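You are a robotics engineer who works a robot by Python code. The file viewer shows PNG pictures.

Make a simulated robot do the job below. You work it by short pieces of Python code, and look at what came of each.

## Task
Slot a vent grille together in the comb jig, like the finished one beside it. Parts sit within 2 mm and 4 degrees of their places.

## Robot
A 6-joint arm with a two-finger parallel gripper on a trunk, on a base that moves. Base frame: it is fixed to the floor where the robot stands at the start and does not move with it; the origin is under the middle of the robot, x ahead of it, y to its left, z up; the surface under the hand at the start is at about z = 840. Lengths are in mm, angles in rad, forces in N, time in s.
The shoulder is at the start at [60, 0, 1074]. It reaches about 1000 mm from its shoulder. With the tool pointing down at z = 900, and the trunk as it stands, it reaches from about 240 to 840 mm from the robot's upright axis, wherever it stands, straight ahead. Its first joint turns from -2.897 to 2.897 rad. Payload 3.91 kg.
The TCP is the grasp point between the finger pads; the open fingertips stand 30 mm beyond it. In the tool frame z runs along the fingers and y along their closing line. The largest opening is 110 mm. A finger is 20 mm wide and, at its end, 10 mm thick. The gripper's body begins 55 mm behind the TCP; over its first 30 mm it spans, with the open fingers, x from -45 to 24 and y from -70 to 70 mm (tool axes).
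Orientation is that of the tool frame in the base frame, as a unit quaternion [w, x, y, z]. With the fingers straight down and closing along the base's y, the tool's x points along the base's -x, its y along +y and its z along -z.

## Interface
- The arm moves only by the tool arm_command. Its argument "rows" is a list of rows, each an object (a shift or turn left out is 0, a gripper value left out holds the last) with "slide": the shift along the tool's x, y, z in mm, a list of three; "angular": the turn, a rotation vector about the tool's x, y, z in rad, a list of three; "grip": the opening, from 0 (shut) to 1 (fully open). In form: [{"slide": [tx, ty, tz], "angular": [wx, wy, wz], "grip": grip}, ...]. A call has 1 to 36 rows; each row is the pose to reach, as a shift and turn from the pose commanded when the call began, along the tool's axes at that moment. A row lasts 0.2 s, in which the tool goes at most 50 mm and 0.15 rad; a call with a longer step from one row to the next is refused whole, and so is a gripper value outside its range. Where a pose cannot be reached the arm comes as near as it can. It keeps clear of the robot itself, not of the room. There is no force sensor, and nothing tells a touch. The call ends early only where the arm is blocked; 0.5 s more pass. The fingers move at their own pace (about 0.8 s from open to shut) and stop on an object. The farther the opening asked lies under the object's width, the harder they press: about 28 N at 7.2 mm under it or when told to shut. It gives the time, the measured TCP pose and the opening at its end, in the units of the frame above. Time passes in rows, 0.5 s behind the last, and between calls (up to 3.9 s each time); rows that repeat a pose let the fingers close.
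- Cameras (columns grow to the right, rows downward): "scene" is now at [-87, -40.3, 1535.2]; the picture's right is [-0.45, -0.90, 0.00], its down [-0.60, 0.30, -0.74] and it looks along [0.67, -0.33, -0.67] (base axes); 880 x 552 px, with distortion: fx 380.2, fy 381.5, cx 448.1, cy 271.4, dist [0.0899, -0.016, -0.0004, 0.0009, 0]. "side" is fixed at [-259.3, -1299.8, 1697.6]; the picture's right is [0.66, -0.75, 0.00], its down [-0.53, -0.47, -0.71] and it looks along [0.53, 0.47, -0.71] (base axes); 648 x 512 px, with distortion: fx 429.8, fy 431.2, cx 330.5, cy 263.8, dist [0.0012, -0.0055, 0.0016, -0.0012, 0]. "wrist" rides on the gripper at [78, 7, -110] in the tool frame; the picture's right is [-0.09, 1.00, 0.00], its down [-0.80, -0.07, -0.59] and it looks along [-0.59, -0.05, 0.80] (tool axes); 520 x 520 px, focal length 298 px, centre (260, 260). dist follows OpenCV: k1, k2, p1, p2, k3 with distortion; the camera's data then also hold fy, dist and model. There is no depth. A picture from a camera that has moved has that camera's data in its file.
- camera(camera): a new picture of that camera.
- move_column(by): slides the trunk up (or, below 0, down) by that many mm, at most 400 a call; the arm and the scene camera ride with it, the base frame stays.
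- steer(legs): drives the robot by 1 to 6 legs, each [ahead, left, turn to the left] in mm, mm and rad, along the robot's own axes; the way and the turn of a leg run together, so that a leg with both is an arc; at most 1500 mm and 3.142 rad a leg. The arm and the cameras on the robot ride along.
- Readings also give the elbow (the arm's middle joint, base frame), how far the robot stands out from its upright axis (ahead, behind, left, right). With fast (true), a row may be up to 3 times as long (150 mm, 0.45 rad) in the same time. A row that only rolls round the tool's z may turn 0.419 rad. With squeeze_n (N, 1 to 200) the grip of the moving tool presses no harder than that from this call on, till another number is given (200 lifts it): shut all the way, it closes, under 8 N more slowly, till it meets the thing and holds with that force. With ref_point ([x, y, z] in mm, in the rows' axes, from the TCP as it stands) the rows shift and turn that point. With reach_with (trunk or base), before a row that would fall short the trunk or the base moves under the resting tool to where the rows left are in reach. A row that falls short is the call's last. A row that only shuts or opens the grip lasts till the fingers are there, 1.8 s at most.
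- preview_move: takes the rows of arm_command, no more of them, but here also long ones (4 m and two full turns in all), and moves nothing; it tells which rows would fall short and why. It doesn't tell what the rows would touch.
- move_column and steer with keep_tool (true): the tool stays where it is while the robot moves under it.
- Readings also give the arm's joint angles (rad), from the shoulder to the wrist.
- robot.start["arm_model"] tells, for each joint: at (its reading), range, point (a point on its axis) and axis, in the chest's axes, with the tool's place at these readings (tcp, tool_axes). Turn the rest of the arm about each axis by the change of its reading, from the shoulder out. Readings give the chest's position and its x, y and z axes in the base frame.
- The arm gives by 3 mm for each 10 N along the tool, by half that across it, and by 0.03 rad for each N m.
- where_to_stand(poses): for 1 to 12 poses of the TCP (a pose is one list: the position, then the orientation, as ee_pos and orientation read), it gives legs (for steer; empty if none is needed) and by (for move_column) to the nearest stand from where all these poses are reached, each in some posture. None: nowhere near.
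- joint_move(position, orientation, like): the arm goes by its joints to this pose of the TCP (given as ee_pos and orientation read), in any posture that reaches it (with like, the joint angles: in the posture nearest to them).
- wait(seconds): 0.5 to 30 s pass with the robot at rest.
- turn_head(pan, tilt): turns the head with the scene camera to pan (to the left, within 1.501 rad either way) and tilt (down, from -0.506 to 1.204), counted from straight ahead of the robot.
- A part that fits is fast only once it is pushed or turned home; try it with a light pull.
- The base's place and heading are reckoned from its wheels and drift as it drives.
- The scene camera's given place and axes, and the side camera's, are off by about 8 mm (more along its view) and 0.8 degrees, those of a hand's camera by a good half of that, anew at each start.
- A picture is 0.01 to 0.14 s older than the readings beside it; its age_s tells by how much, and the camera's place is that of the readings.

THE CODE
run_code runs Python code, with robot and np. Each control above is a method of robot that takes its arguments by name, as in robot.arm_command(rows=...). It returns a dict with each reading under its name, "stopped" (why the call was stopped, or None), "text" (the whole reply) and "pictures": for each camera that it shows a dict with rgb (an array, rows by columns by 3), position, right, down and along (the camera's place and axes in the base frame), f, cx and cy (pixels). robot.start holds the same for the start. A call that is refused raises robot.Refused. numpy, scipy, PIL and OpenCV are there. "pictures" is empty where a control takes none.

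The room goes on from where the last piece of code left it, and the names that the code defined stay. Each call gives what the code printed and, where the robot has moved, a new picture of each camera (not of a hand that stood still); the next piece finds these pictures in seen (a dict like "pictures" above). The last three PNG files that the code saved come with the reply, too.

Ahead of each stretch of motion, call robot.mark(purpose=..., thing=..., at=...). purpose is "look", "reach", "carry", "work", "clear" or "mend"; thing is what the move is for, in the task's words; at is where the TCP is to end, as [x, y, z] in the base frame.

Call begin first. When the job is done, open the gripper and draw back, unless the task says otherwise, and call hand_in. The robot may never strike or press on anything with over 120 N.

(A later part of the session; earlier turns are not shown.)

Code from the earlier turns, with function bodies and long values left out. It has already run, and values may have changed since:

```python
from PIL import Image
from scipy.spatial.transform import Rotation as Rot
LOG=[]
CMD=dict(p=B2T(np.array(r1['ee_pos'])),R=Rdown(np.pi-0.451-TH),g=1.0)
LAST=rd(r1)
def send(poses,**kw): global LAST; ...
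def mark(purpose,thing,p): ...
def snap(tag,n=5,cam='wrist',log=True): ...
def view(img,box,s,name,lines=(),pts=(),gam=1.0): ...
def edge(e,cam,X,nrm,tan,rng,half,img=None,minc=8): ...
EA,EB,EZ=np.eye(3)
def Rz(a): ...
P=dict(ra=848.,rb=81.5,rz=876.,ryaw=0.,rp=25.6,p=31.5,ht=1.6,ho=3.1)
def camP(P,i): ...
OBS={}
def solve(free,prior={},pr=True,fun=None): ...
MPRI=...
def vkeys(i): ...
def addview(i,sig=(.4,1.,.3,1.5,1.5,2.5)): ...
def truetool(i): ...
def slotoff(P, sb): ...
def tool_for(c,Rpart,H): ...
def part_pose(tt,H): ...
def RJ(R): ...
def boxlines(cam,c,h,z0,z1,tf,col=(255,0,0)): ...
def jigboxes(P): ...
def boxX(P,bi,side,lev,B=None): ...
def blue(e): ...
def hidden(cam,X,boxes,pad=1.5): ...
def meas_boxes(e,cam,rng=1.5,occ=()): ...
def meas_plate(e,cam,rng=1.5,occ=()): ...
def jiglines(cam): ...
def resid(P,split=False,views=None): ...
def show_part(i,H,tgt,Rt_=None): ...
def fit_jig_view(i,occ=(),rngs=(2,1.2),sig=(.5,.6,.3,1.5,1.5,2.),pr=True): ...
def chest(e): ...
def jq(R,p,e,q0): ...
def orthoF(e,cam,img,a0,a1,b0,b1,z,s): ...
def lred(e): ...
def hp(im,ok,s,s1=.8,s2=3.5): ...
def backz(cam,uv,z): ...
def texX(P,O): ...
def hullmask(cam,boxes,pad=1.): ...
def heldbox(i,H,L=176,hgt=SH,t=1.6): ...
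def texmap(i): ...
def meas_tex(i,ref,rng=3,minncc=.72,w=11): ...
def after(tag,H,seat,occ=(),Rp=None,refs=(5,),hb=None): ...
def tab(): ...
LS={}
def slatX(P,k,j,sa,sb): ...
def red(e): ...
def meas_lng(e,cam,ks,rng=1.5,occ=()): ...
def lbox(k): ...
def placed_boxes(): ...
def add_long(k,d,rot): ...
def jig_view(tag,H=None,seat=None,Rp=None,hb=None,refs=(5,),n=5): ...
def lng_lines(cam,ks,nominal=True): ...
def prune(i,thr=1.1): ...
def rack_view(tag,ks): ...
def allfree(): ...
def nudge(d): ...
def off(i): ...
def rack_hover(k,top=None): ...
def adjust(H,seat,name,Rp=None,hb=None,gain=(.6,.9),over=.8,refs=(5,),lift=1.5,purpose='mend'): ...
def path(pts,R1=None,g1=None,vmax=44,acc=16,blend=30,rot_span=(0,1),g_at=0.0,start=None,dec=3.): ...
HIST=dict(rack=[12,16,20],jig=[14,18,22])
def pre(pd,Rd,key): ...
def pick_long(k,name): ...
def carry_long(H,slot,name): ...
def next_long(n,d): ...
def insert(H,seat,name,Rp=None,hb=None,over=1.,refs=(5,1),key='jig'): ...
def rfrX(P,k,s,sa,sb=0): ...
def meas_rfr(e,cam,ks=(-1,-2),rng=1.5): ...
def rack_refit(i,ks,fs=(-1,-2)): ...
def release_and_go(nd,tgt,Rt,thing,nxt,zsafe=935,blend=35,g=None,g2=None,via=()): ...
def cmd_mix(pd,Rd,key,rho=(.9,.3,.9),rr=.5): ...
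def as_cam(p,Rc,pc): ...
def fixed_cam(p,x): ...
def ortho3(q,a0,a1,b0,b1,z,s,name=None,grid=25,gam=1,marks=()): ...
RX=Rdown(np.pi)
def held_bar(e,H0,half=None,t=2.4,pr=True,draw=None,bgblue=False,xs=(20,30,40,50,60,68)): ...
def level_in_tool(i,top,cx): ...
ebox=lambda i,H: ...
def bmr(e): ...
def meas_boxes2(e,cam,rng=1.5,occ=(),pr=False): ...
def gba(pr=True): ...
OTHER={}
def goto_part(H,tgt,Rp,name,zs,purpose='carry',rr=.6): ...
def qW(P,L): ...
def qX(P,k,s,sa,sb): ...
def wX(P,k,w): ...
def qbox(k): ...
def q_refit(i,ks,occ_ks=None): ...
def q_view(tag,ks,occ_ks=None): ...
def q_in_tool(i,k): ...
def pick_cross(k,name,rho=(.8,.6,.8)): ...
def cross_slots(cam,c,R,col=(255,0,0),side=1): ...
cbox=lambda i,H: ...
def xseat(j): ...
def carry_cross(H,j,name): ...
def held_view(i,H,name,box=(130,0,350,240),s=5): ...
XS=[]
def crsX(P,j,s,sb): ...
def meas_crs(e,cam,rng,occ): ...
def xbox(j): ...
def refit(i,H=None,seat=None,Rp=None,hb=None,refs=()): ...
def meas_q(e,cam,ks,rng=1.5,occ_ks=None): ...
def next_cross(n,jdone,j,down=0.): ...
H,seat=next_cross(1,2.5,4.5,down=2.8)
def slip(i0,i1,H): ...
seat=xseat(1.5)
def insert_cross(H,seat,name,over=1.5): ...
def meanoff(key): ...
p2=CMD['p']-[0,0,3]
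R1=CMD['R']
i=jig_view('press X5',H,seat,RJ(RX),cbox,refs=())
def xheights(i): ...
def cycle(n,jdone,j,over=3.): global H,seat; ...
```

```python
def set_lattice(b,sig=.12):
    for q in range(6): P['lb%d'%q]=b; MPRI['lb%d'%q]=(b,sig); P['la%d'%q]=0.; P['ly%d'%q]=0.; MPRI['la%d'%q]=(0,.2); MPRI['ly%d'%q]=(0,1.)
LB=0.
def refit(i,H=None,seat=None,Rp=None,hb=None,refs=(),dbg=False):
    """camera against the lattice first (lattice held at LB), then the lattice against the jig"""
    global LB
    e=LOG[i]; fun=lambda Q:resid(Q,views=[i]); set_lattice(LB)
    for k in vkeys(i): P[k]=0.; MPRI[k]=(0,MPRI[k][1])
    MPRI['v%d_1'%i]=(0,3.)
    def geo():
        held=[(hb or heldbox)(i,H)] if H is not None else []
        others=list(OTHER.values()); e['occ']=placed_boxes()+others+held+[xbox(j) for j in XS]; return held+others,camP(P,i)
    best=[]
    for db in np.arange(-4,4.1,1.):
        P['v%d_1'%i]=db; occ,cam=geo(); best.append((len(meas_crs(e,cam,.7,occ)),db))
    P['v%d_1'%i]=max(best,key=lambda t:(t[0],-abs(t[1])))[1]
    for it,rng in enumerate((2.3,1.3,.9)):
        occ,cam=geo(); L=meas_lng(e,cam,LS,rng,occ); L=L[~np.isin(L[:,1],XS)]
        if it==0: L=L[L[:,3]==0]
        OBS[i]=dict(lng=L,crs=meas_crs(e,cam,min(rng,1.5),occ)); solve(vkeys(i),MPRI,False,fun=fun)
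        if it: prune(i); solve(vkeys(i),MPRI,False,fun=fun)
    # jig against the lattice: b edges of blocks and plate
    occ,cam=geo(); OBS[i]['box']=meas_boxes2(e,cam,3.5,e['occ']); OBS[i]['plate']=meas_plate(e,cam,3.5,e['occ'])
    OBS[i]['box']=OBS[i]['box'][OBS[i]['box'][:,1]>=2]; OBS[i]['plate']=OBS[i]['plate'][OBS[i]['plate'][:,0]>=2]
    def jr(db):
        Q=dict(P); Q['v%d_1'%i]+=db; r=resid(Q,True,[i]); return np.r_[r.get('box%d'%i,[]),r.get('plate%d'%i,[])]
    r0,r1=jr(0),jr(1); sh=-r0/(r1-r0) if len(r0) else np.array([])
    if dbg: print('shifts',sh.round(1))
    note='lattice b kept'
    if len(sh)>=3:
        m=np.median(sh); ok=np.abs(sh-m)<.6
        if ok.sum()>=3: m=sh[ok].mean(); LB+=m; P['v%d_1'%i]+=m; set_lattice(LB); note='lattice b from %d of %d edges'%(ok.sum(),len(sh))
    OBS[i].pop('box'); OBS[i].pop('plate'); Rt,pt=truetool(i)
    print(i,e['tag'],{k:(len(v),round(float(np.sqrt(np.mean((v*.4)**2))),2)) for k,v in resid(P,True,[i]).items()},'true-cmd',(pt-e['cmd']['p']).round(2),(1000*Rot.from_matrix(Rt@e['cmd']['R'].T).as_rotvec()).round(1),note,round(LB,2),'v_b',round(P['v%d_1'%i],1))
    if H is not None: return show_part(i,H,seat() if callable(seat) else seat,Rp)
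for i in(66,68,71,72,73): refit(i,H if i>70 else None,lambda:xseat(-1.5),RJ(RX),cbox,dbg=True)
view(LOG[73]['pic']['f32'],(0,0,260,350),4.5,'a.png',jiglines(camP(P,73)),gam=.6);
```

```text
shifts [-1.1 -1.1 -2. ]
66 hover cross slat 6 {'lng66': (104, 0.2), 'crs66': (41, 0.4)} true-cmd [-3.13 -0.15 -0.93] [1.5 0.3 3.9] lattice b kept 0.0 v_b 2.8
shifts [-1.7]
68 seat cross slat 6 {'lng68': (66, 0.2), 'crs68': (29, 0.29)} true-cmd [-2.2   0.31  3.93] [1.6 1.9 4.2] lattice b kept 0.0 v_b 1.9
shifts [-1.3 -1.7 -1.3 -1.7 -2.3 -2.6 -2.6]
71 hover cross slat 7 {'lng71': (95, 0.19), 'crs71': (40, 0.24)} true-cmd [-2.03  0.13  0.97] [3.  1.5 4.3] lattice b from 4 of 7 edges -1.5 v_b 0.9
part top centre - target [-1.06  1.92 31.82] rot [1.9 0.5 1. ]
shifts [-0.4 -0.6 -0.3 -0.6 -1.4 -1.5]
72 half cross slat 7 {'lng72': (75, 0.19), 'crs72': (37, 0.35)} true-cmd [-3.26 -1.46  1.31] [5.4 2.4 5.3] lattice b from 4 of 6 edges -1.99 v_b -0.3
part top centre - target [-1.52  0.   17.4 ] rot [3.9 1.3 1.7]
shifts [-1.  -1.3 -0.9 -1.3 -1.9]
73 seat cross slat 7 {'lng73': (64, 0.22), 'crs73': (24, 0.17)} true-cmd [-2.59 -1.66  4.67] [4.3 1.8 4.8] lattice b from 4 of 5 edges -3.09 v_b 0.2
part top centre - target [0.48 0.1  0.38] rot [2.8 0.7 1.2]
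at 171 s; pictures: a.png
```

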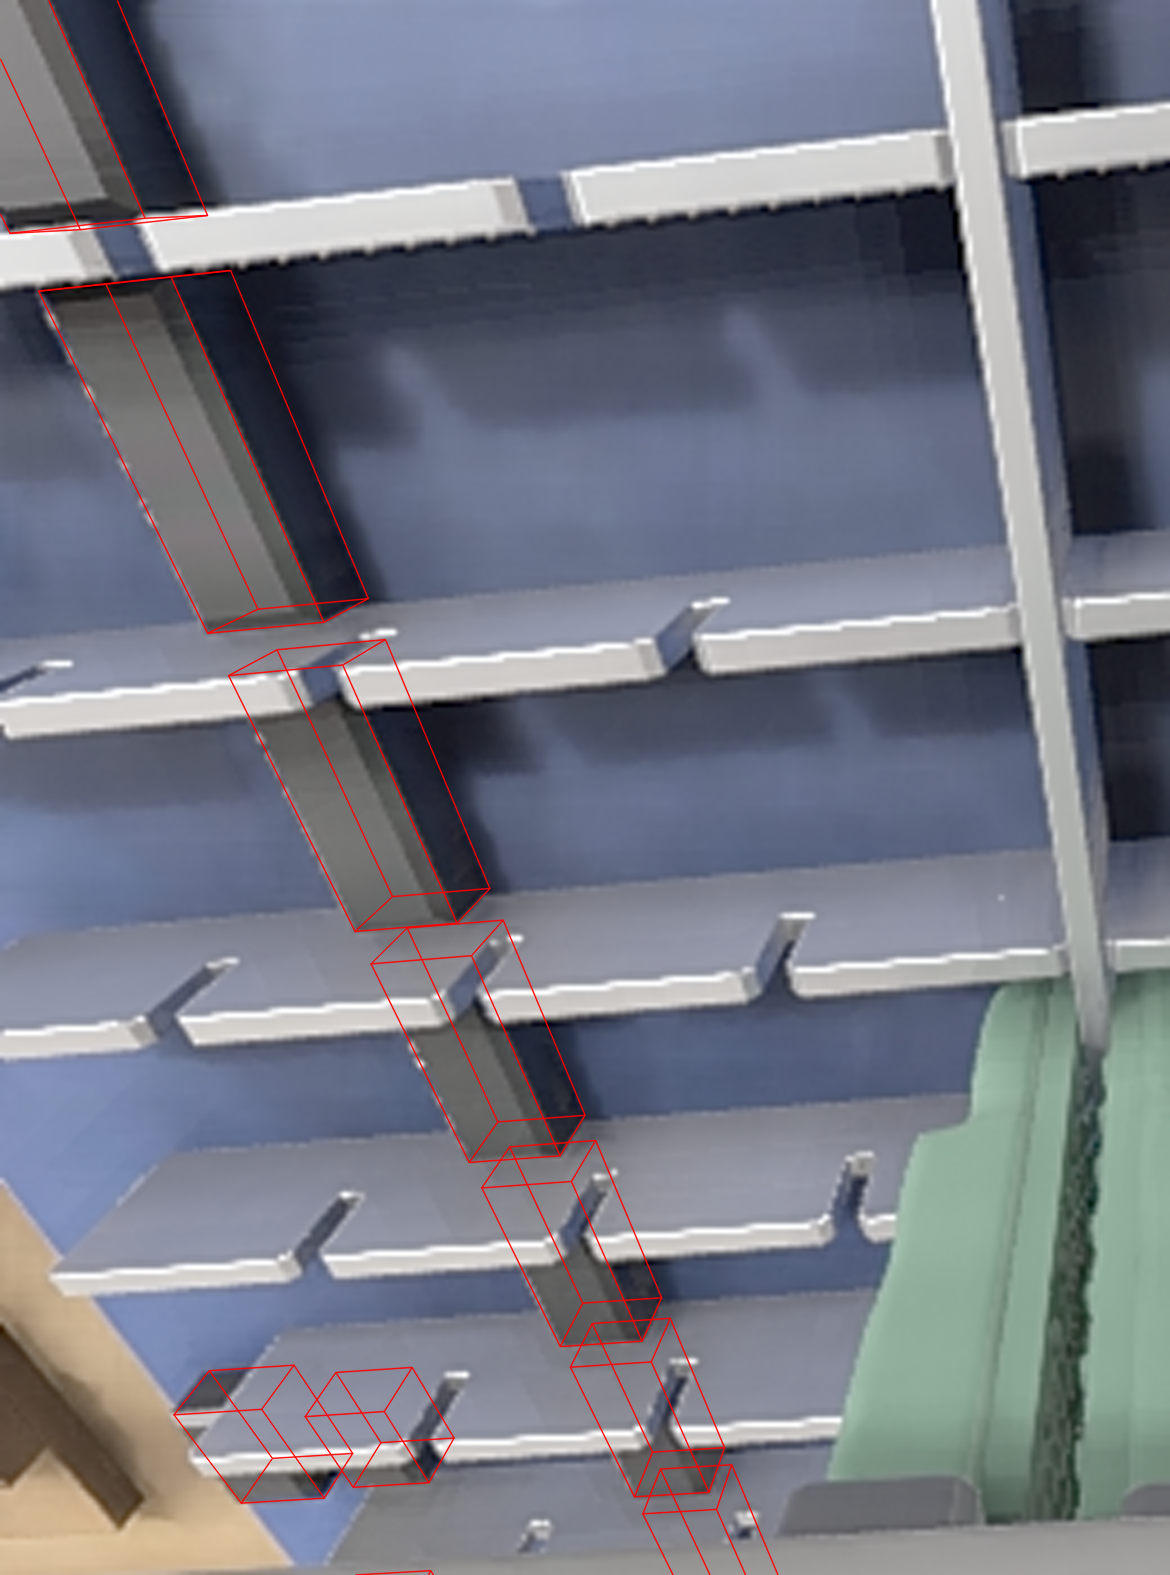

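```python
p1=CMD['p']+[0,0,3.2]; R1=CMD['R']; p2=p1+[0,3.4,0]
mark('mend','slat lattice',p2)
send([(p1+[0,.6,0],R1,None),(p1+[0,2.2,0],R1,None),(p2,R1,None)])
LB=-.5
e=snap('slide back'); i=len(LOG)-1; addview(i,(.8,.8,.7,1.5,1.5,1.5)); refit(i,H,lambda:xseat(-1.5),RJ(RX),cbox,dbg=True)
```

```text
t 172.0 cmd [615.2  37.5 894.1] err [-3.2 -3.1  1.1] rot [-2. -1.  1.] grip 1.9 stopped None
shifts [-0.2 -0.3 -0.1 -0.4 -1.2]
74 slide back {'lng74': (64, 0.27), 'crs74': (24, 0.15)} true-cmd [-3.04 -2.53  1.19] [ 1.4 -0.1  4.6] lattice b from 4 of 5 edges -0.72 v_b -0.4
part top centre - target [0.05 0.22 0.11] rot [-0.  -1.3  1. ]
at 172 s; pictures: scene, wrist, side
```

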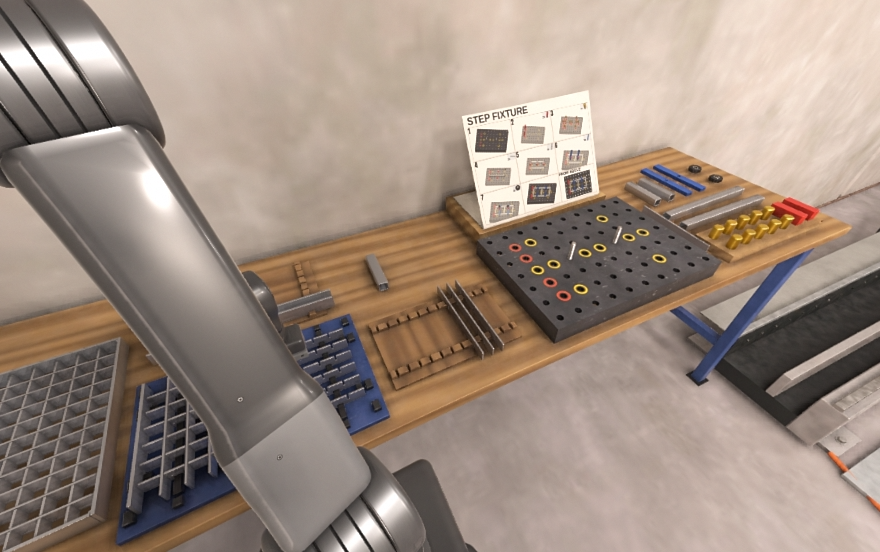

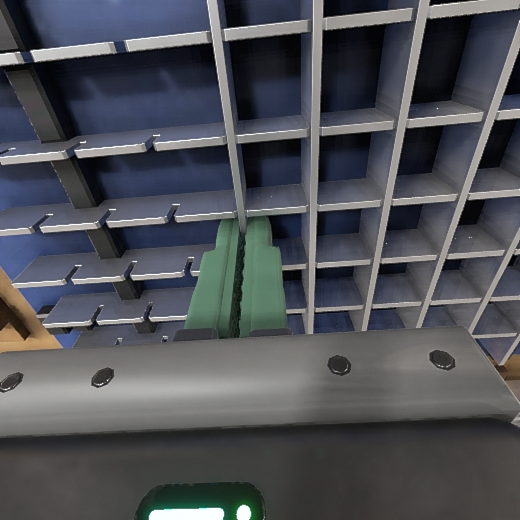

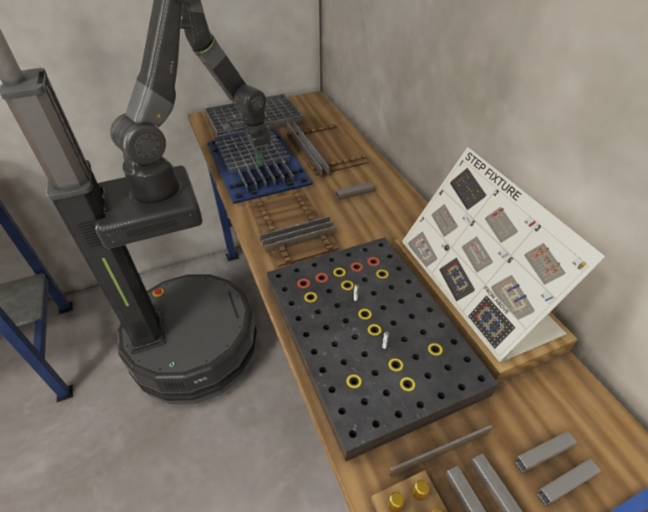

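```python
P['v66_1']-=1.3; HIST['x']=[40,47,51,66,71]; print(meanoff('x')[0])
def carry_cross(H,j,name):
    pd,Rd=pre(*tool_for(xseat(j)+[0,0,30],RJ(RX),H),'x'); p0=CMD['p'].copy()
    mark('carry',name,pd)
    r=send(path([[p0[0],p0[1],950],[pd[0],pd[1],955],pd],Rd,blend=[28,25],acc=13,rot_span=(.15,.8)))
    assert not r['stopped']
    i=jig_view('hover '+name,H,lambda:xseat(j),RJ(RX),cbox,refs=()); HIST['x'].append(i)
    return xseat(j),i
def insert_cross(H,j,name,over=3.):
    live=lambda:xseat(j)
    i=len(LOG)-1; c,R=part_pose(truetool(i),H); d=c-live()
    pd,Rd=tool_for(live()+[0,.2,0],RJ(RX),H); big=np.abs(d[:2]).max()>1.2
    pc_,Rc_=cmd_mix(pd,Rd,'x',(.7,.2,.9) if big else (.8,.7,.9)); h=CMD['p'][2]-pc_[2]
    mark('work',name,pc_); zs=(h-3,20,13,7,1,-over)
    if big:
        send([(pc_+[0,0,z],Rc_,None) for z in(h-2.5,22,17)])
        i=jig_view('half '+name,H,live,RJ(RX),cbox,refs=()); c,R=part_pose(truetool(i),H); d=c-live()-[0,.2,0]
        assert np.abs(d[:2]).max()<2.2 and d[2]<20
        pc_=CMD['p']-d*[.8,.8,1]; zs=(d[2]-1,13,8,2,-over)
    r=send([(pc_+[0,0,z],Rc_,None) for z in zs]); assert not r['stopped']
    i=jig_view('seat '+name,H,live,RJ(RX),cbox,refs=()); c,R=part_pose(truetool(i),H)
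    return i,c-live()
def cycle(n,jdone,j,over=3.,down=0.):
    global H,seat
    H,seat=next_cross(n,jdone,j,down); i0=len(LOG)-1
    c,R=part_pose(truetool(i0),H); assert np.abs((c-seat)[:2]).max()<4 and 26<(c-seat)[2]<34
    i,d=insert_cross(H,j,'cross slat %d'%(n+1),over=over); slip(i0,i,H)
    return d
d=cycle(7,-1.5,-2.5)
```

```text
[-1.9230419  -0.47103826 -0.10668036]
t 172.7 cmd [615.2  37.5 894.1] err [-3.2 -1.6 -0.1] rot [-2.  1.  1.] grip 12.6 stopped None
t 176.1 cmd [ 612.2 -336.8  914.1] err [-0.4 -0.7  0.3] rot [ 3. -1.  0.] grip 12.6 stopped None
75 hover cross slat 8 {'q75': (17, 0.04), 'w75': (16, 0.28)} sd [0.09 0.11 0.3 ] true-cmd [-1.9  -0.37  0.01] [ 2.9 -2.1  2.1]
slat in tool [ 0.72 -0.69 41.26  0.57 -3.43]
t 177.8 cmd [ 611.6 -337.3  891.2] err [-1.1 -1.2  1. ] rot [-1. -2.  3.] grip 1.7 stopped None
76 grip cross slat 8 {'q76': (13, 0.06), 'w76': (12, 0.19)} sd [0.06 0.19 0.4 ] true-cmd [-2.4   0.11  0.2 ] [ 2.4 -3.4  2.9]
in hand [-0.46 -0.74 18.54  1.07 -2.39]
t 181.8 cmd [612.5   3.2 925.5] err [-0.2 -1.5  0.6] rot [-2.  5.  1.] grip 1.7 stopped None
77 hover cross slat 8 {'lng77': (74, 0.21), 'crs77': (39, 0.14)} true-cmd [-1.08 -1.69  1.59] [2.7 1.3 4.5] lattice b from 11 of 16 edges -0.95 v_b 0.8
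part top centre - target [ 0.84 -0.98 31.69] rot [0.5 0.3 0.8]
t 183.2 cmd [611.8   4.  890.9] err [-0.6 -0.3  3.7] rot [-2.  5.  2.] grip 1.7 stopped None
78 seat cross slat 8 {'lng78': (57, 0.27), 'crs78': (25, 0.34)} true-cmd [-0.76 -0.75  4.31] [1.1 2.6 4.2] lattice b from 6 of 7 edges -0.49 v_b 1.0
part top centre - target [ 0.45  0.29 -0.11] rot [-1.3  1.5 -0. ]
sideways shift of the held top edge 0.03 mm (0.12 per mm of slip)
at 183 s; pictures: scene, wrist, side, a.png
```

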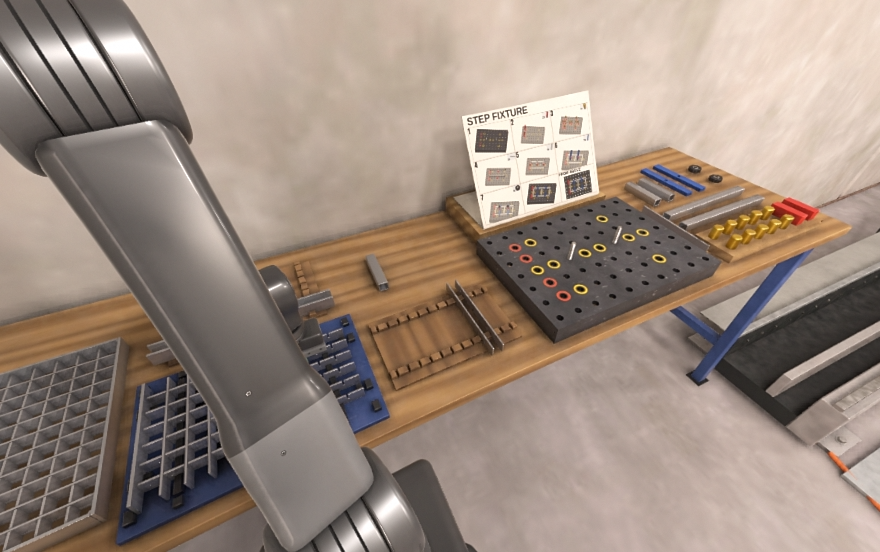

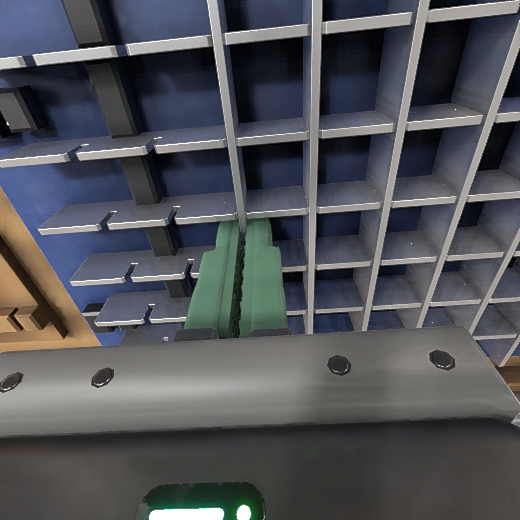

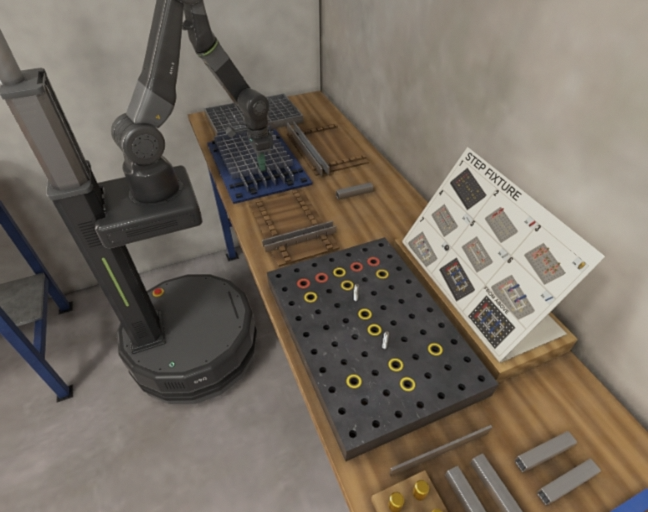

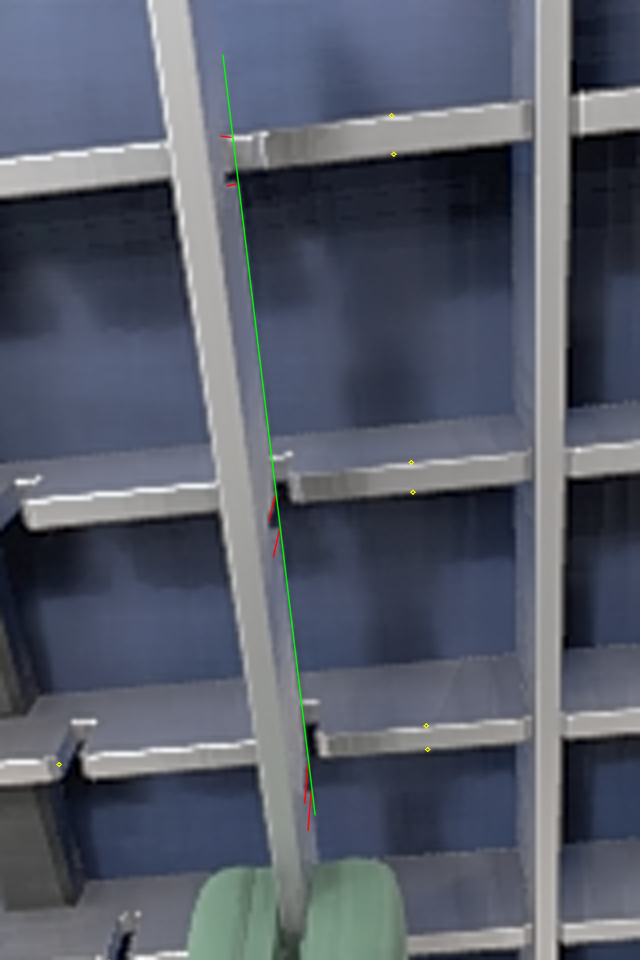

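```python
GD=19.
d=cycle(8,-2.5,-3.5,over=2.3)
```

```text
t 184.2 cmd [611.8   4.  890.9] err [-0.1  0.2 -0.4] rot [-4.  6.  2.] grip 12.9 stopped None
t 187.3 cmd [ 611.4 -361.8  914.1] err [-3.4 -1.9  0.6] rot [-1.  3.  0.] grip 12.9 stopped None
79 hover cross slat 9 {'q79': (9, 0.06), 'w79': (15, 0.35)} sd [0.1  0.13 0.5 ] true-cmd [-4.01 -0.96  0.76] [3.1 1.6 2.1]
slat in tool [-2.17 -0.07 42.01  0.39  1.54]
t 189.5 cmd [ 613.3 -361.9  891.3] err [-1.  -1.2  0.9] rot [-1.  2.  3.] grip 2.0 stopped None
80 grip cross slat 9 {'q80': (5, 0.1), 'w80': (13, 0.25)} sd [0.06 0.23 0.67] true-cmd [-1.76 -0.97  0.52] [4.9 2.9 3.1]
in hand [ 1.92 -0.02 18.96  1.1   1.87]
t 193.2 cmd [614.9 -28.5 925.9] err [-1.  -0.9 -0.2] rot [-1.  3.  2.] grip 2.0 stopped None
81 hover cross slat 9 {'lng81': (55, 0.21), 'crs81': (39, 0.3)} true-cmd [-1.52 -0.34  1.17] [ 1.1 -0.4  4.3] lattice b from 13 of 17 edges -0.57 v_b -0.4
part top centre - target [ 0.42  0.18 31.28] rot [-1.  -1.3  0.3]
t 194.6 cmd [614.5 -28.5 892.3] err [-1.3  0.1  2.8] rot [-1. -0.  4.] grip 2.0 stopped None
82 seat cross slat 9 {'lng82': (42, 0.22), 'crs82': (24, 0.41)} true-cmd [-1.33  0.07  3.3 ] [0.7 1.1 4.9] lattice b from 12 of 15 edges -0.31 v_b 1.1
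part top centre - target [ 0.18  0.37 -0.15] rot [-0.8  0.9  0.7]
sideways shift of the held top edge 0.03 mm (0.12 per mm of slip)
at 195 s; pictures: scene, wrist, side, a.png
```

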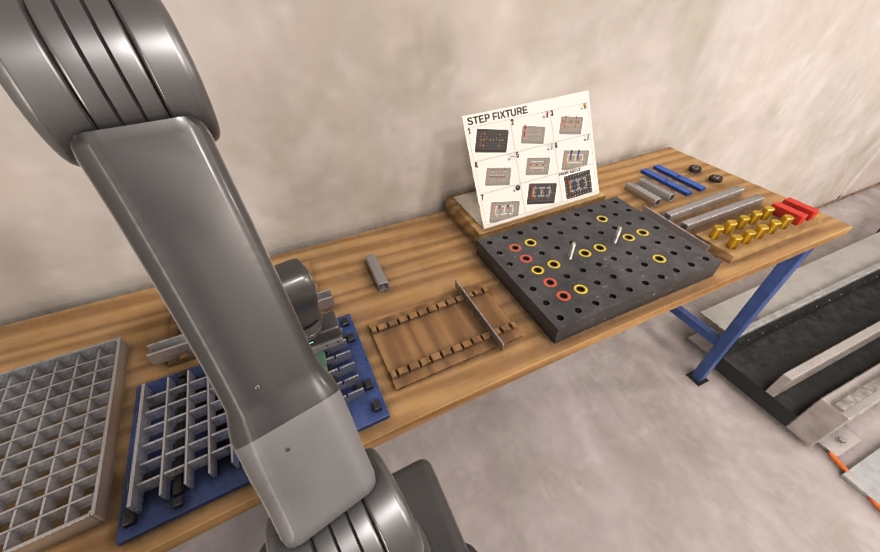

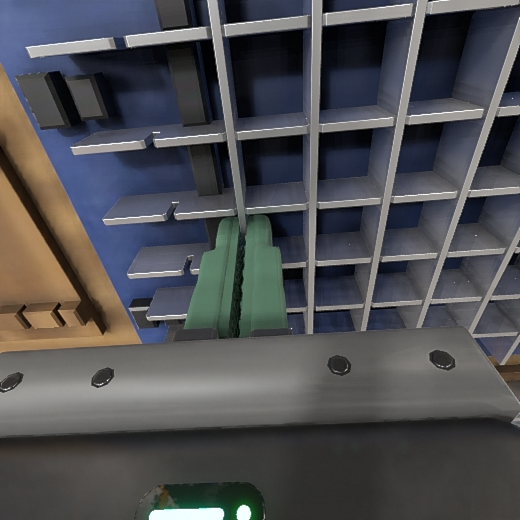

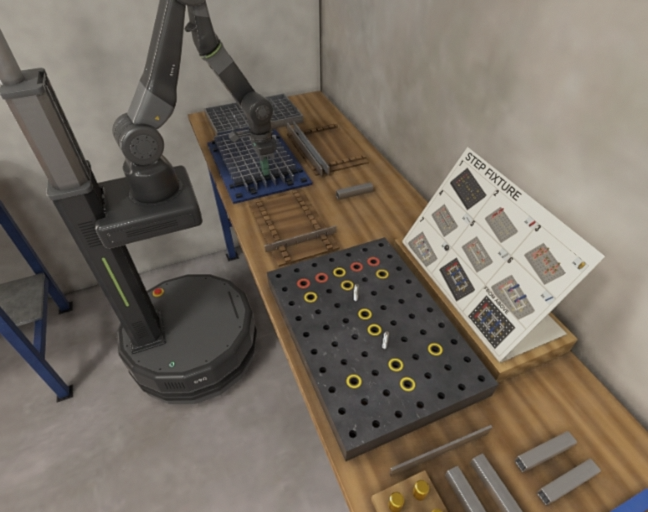

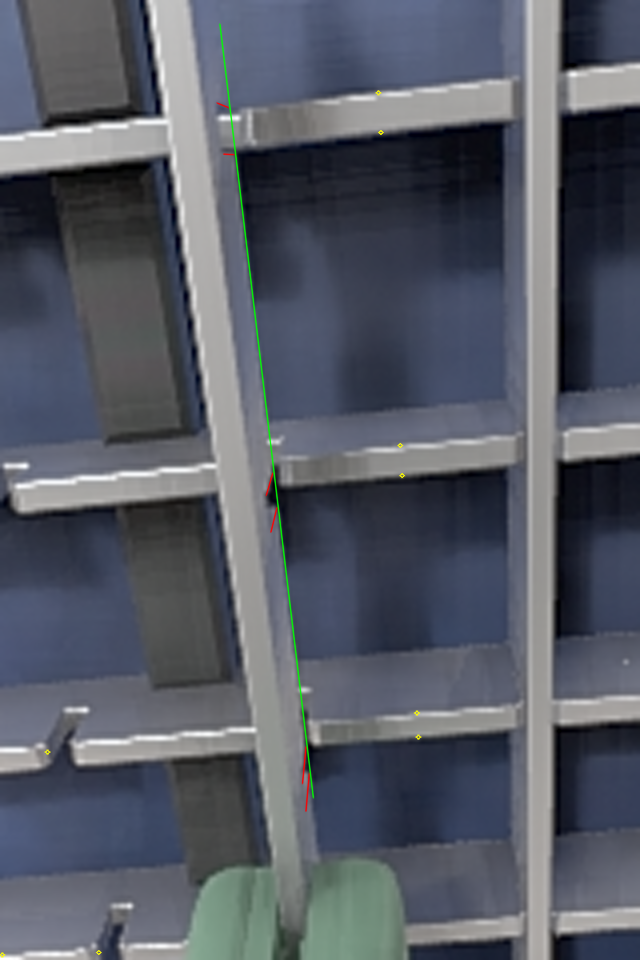

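```python
def pick_cross(k,name,rho=(.8,.6,.8)):
    pd=qX(P,k,0.,0,0)+[0,0,GD]; pc_,Rc_=cmd_mix(pd,Rz(P['qyaw']/1000)@RX,'q',rho)
    mark('reach',name,pc_)
    r=send(path([pc_],Rc_,acc=12,dec=5,rot_span=(0,.7))+[(pc_,Rc_,0.0)])
    assert 1<r['grip_width']<4 and not r['stopped']
    i=q_view('grip '+name,[k],[k]); H=q_in_tool(i,k); print('in hand',H.round(2)); H[1]=.15; H[3]=0.
    return H
d=cycle(9,-3.5,-4.5,over=2.5)
```

```text
t 195.4 cmd [614.5 -28.5 892.3] err [-2.  -0.5 -0.1] rot [1. 2. 2.] grip 12.9 stopped None
t 198.9 cmd [ 612.  -386.9  914.1] err [-0.8 -3.1  0.8] rot [5. 3. 1.] grip 12.9 stopped None
83 hover cross slat 10 {'q83': (5, 0.09), 'w83': (14, 0.25)} sd [0.1  0.13 0.69] true-cmd [-2.91 -1.39  0.26] [6.8 3.2 2.9]
slat in tool [-0.48  0.31 41.52  0.97  2.72]
t 200.5 cmd [ 612.3 -386.6  891.6] err [-2.1 -1.4  0.4] rot [ 4. -0.  4.] grip 1.9 stopped None
84 grip cross slat 10 {'q84': (4, 0.12), 'w84': (12, 0.37)} sd [0.07 0.12 0.69] true-cmd [-3.11 -1.33 -0.21] [ 7.1 -0.6  3.8]
in hand [-0.22  0.04 18.58  1.19 -2.62]
t 204.2 cmd [612.1 -60.3 924.4] err [-0.1 -0.7  1.3] rot [0. 1. 4.] grip 1.9 stopped None
85 hover cross slat 10 {'lng85': (44, 0.18), 'crs85': (39, 0.33)} true-cmd [-0.53 -0.62  1.77] [2.9 1.8 4.7] lattice b from 12 of 15 edges -0.37 v_b 1.9
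part top centre - target [ 0.97 -0.08 30.79] rot [1.  1.1 0.5]
t 205.6 cmd [611.3 -60.  891.2] err [-1.1 -0.3  4.5] rot [-1.  1.  4.] grip 1.9 stopped None
86 seat cross slat 10 {'lng86': (31, 0.21), 'crs86': (25, 0.22)} true-cmd [-0.84 -0.56  5.2 ] [1.9 1.  5.9] lattice b from 12 of 15 edges -0.24 v_b -0.4
part top centre - target [-0.1   0.14  1.  ] rot [-0.6 -0.4  1.4]
sideways shift of the held top edge 0.01 mm (0.12 per mm of slip)
at 206 s; pictures: scene, wrist, side, a.png
```

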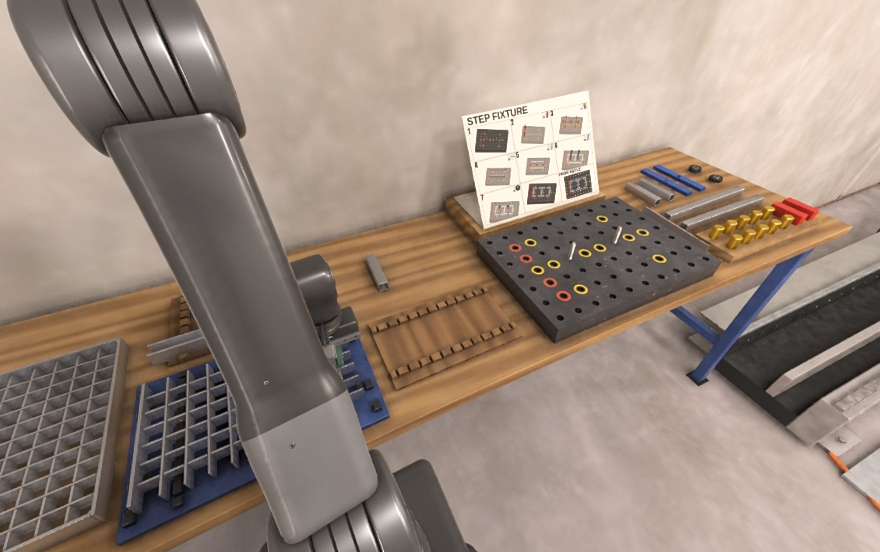

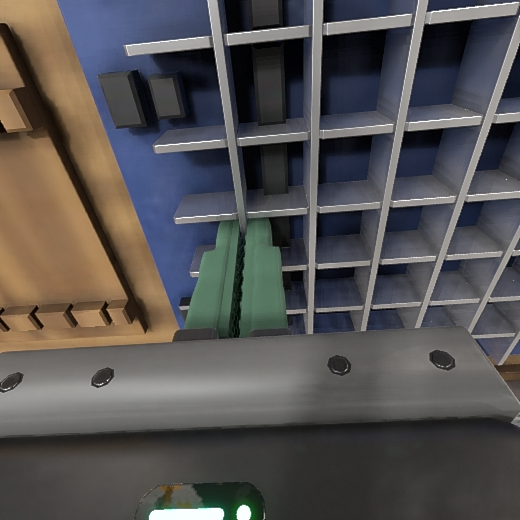

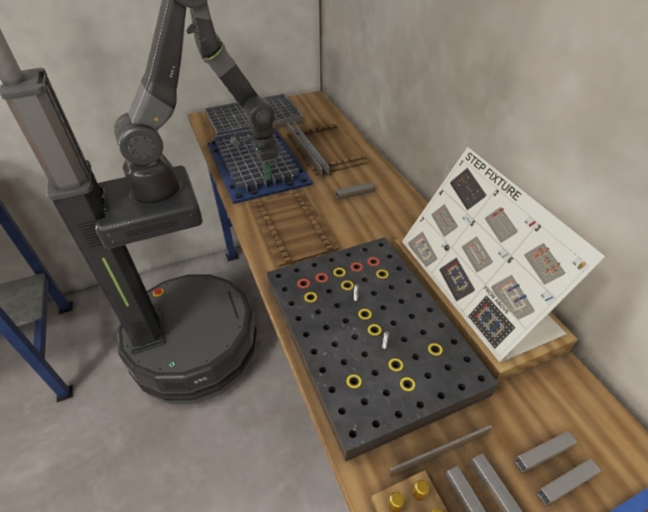

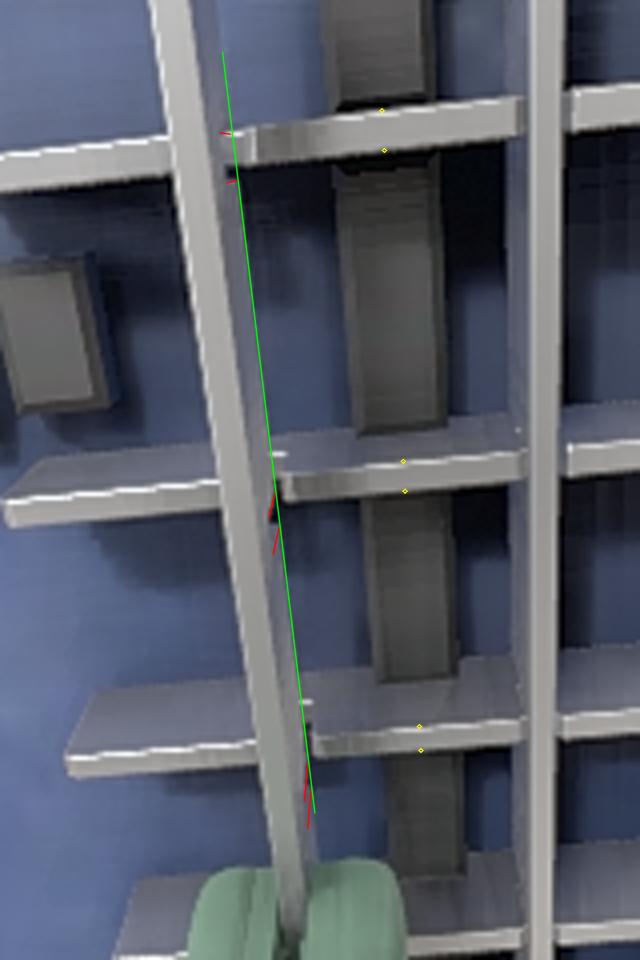

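```python
cam=camP(P,86)
for k in range(4):
    m=edge(LOG[86],cam,slatX(P,k,-175/P['p'],0,0),-EB,EA,2.5,.7,img=red(LOG[86])); print(k,m and round(175+m[2],2))
sp=snap('sc',8,'scene')['pic']; sdp=snap('sd',8,'side')['pic']
a=ortho3(fixed_cam(sp,np.zeros(6)),480,860,-1200,-900,872,2.5); b=ortho3(fixed_cam(sdp,np.zeros(6)),480,860,-1200,-900,872,2.5)
Image.fromarray(np.hstack([a,b])).save('a.png')
```

```text
0 174.24
1 174.9
2 174.93
3 None
at 206 s; pictures: a.png
```

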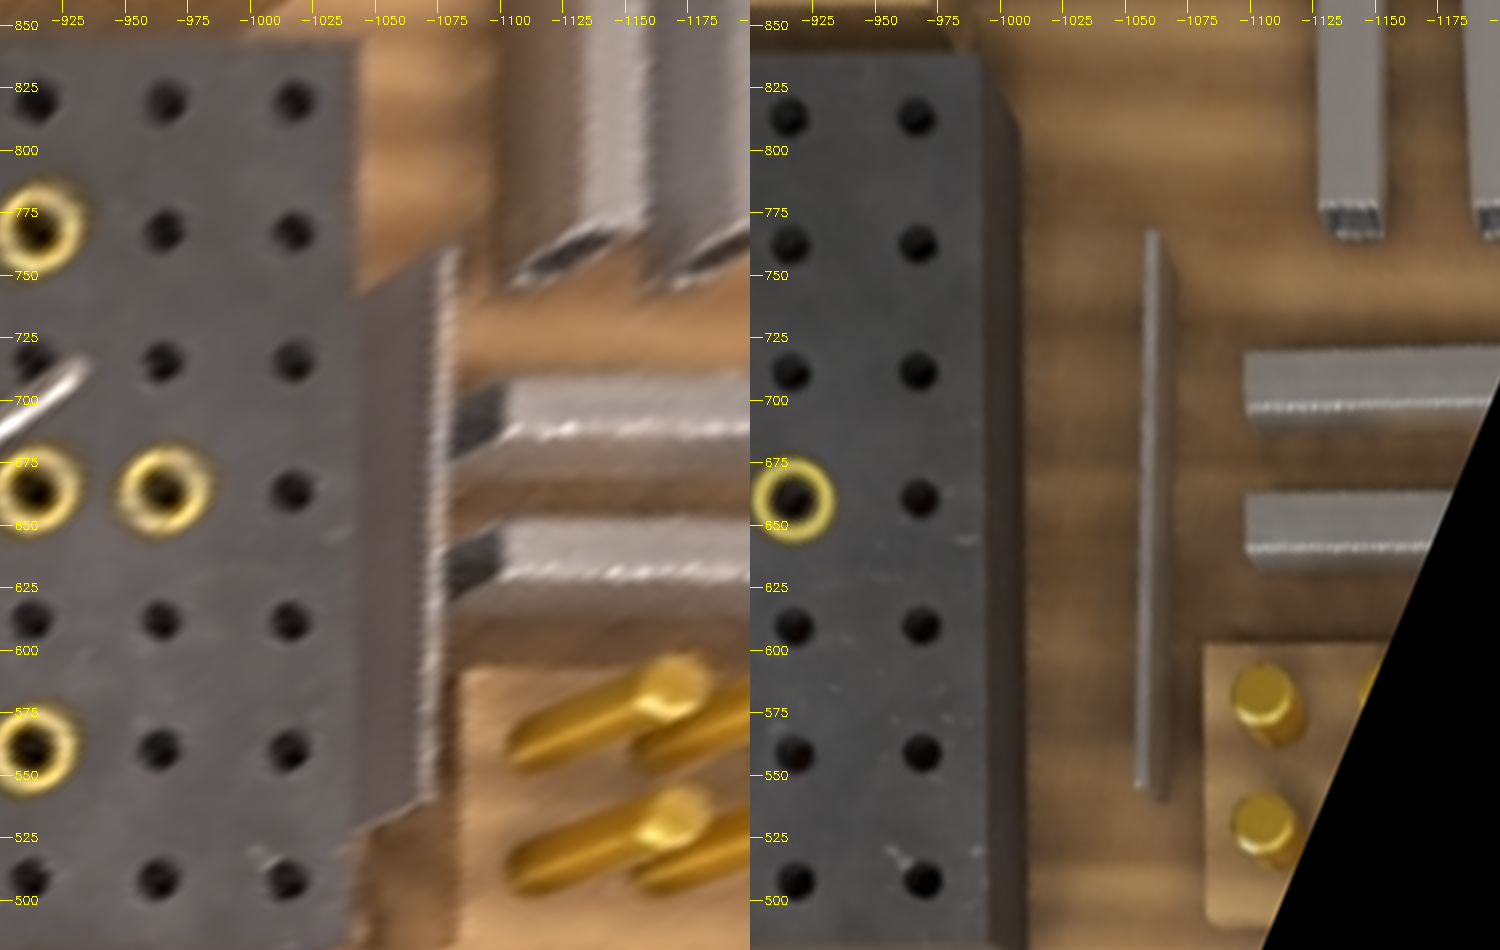

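```python
from PIL import Image
es=snap('sc',3,'scene'); ed=snap('sd',3,'side'); ew=snap('w',3,'wrist',log=False)
Image.fromarray(es['pic']['rgb']).resize((1760,1104),Image.LANCZOS).save('/tmp/a_scene.png')
Image.fromarray(ed['pic']['rgb']).resize((1620,1280),Image.LANCZOS).save('/tmp/a_side.png')
Image.fromarray(ew['pic']['rgb']).resize((1040,1040),Image.LANCZOS).save('/tmp/a_wrist.png')
print(LAST)
```

```text
{'stopped': None, 't': 205.6, 'ee_pos': [523.9, -318.7, 895.7], 'orientation': [0.001, 0.224, 0.975, -0.002], 'grip_width': 1.9, 'joint angles': [-0.075, 0.668, 0.0, 1.986, -0.005, 0.483, 0.082], 'elbow': [429.5, -209.9, 1444.1], "joints allow a turn about the tool's z of": [2.793, -2.967], 'trunk travel left (down, up)': [-489.0, 51.0], 'robot x, y, heading': [164.6, -101.2, -0.451], 'stands out': [462.0, 280.0, 280.0, 280.0], 'chest position': [164.9, -102.7, 1074.0], 'chest axes': [[0.9001, -0.4356, -0.0004], [0.4356, 0.9001, -0.0001], [0.0004, -0.0001, 1.0]], 'head pan, tilt': [-0.463, 0.733]}
at 206 s; pictures: a_scene.png, a_side.png, a_wrist.png
```

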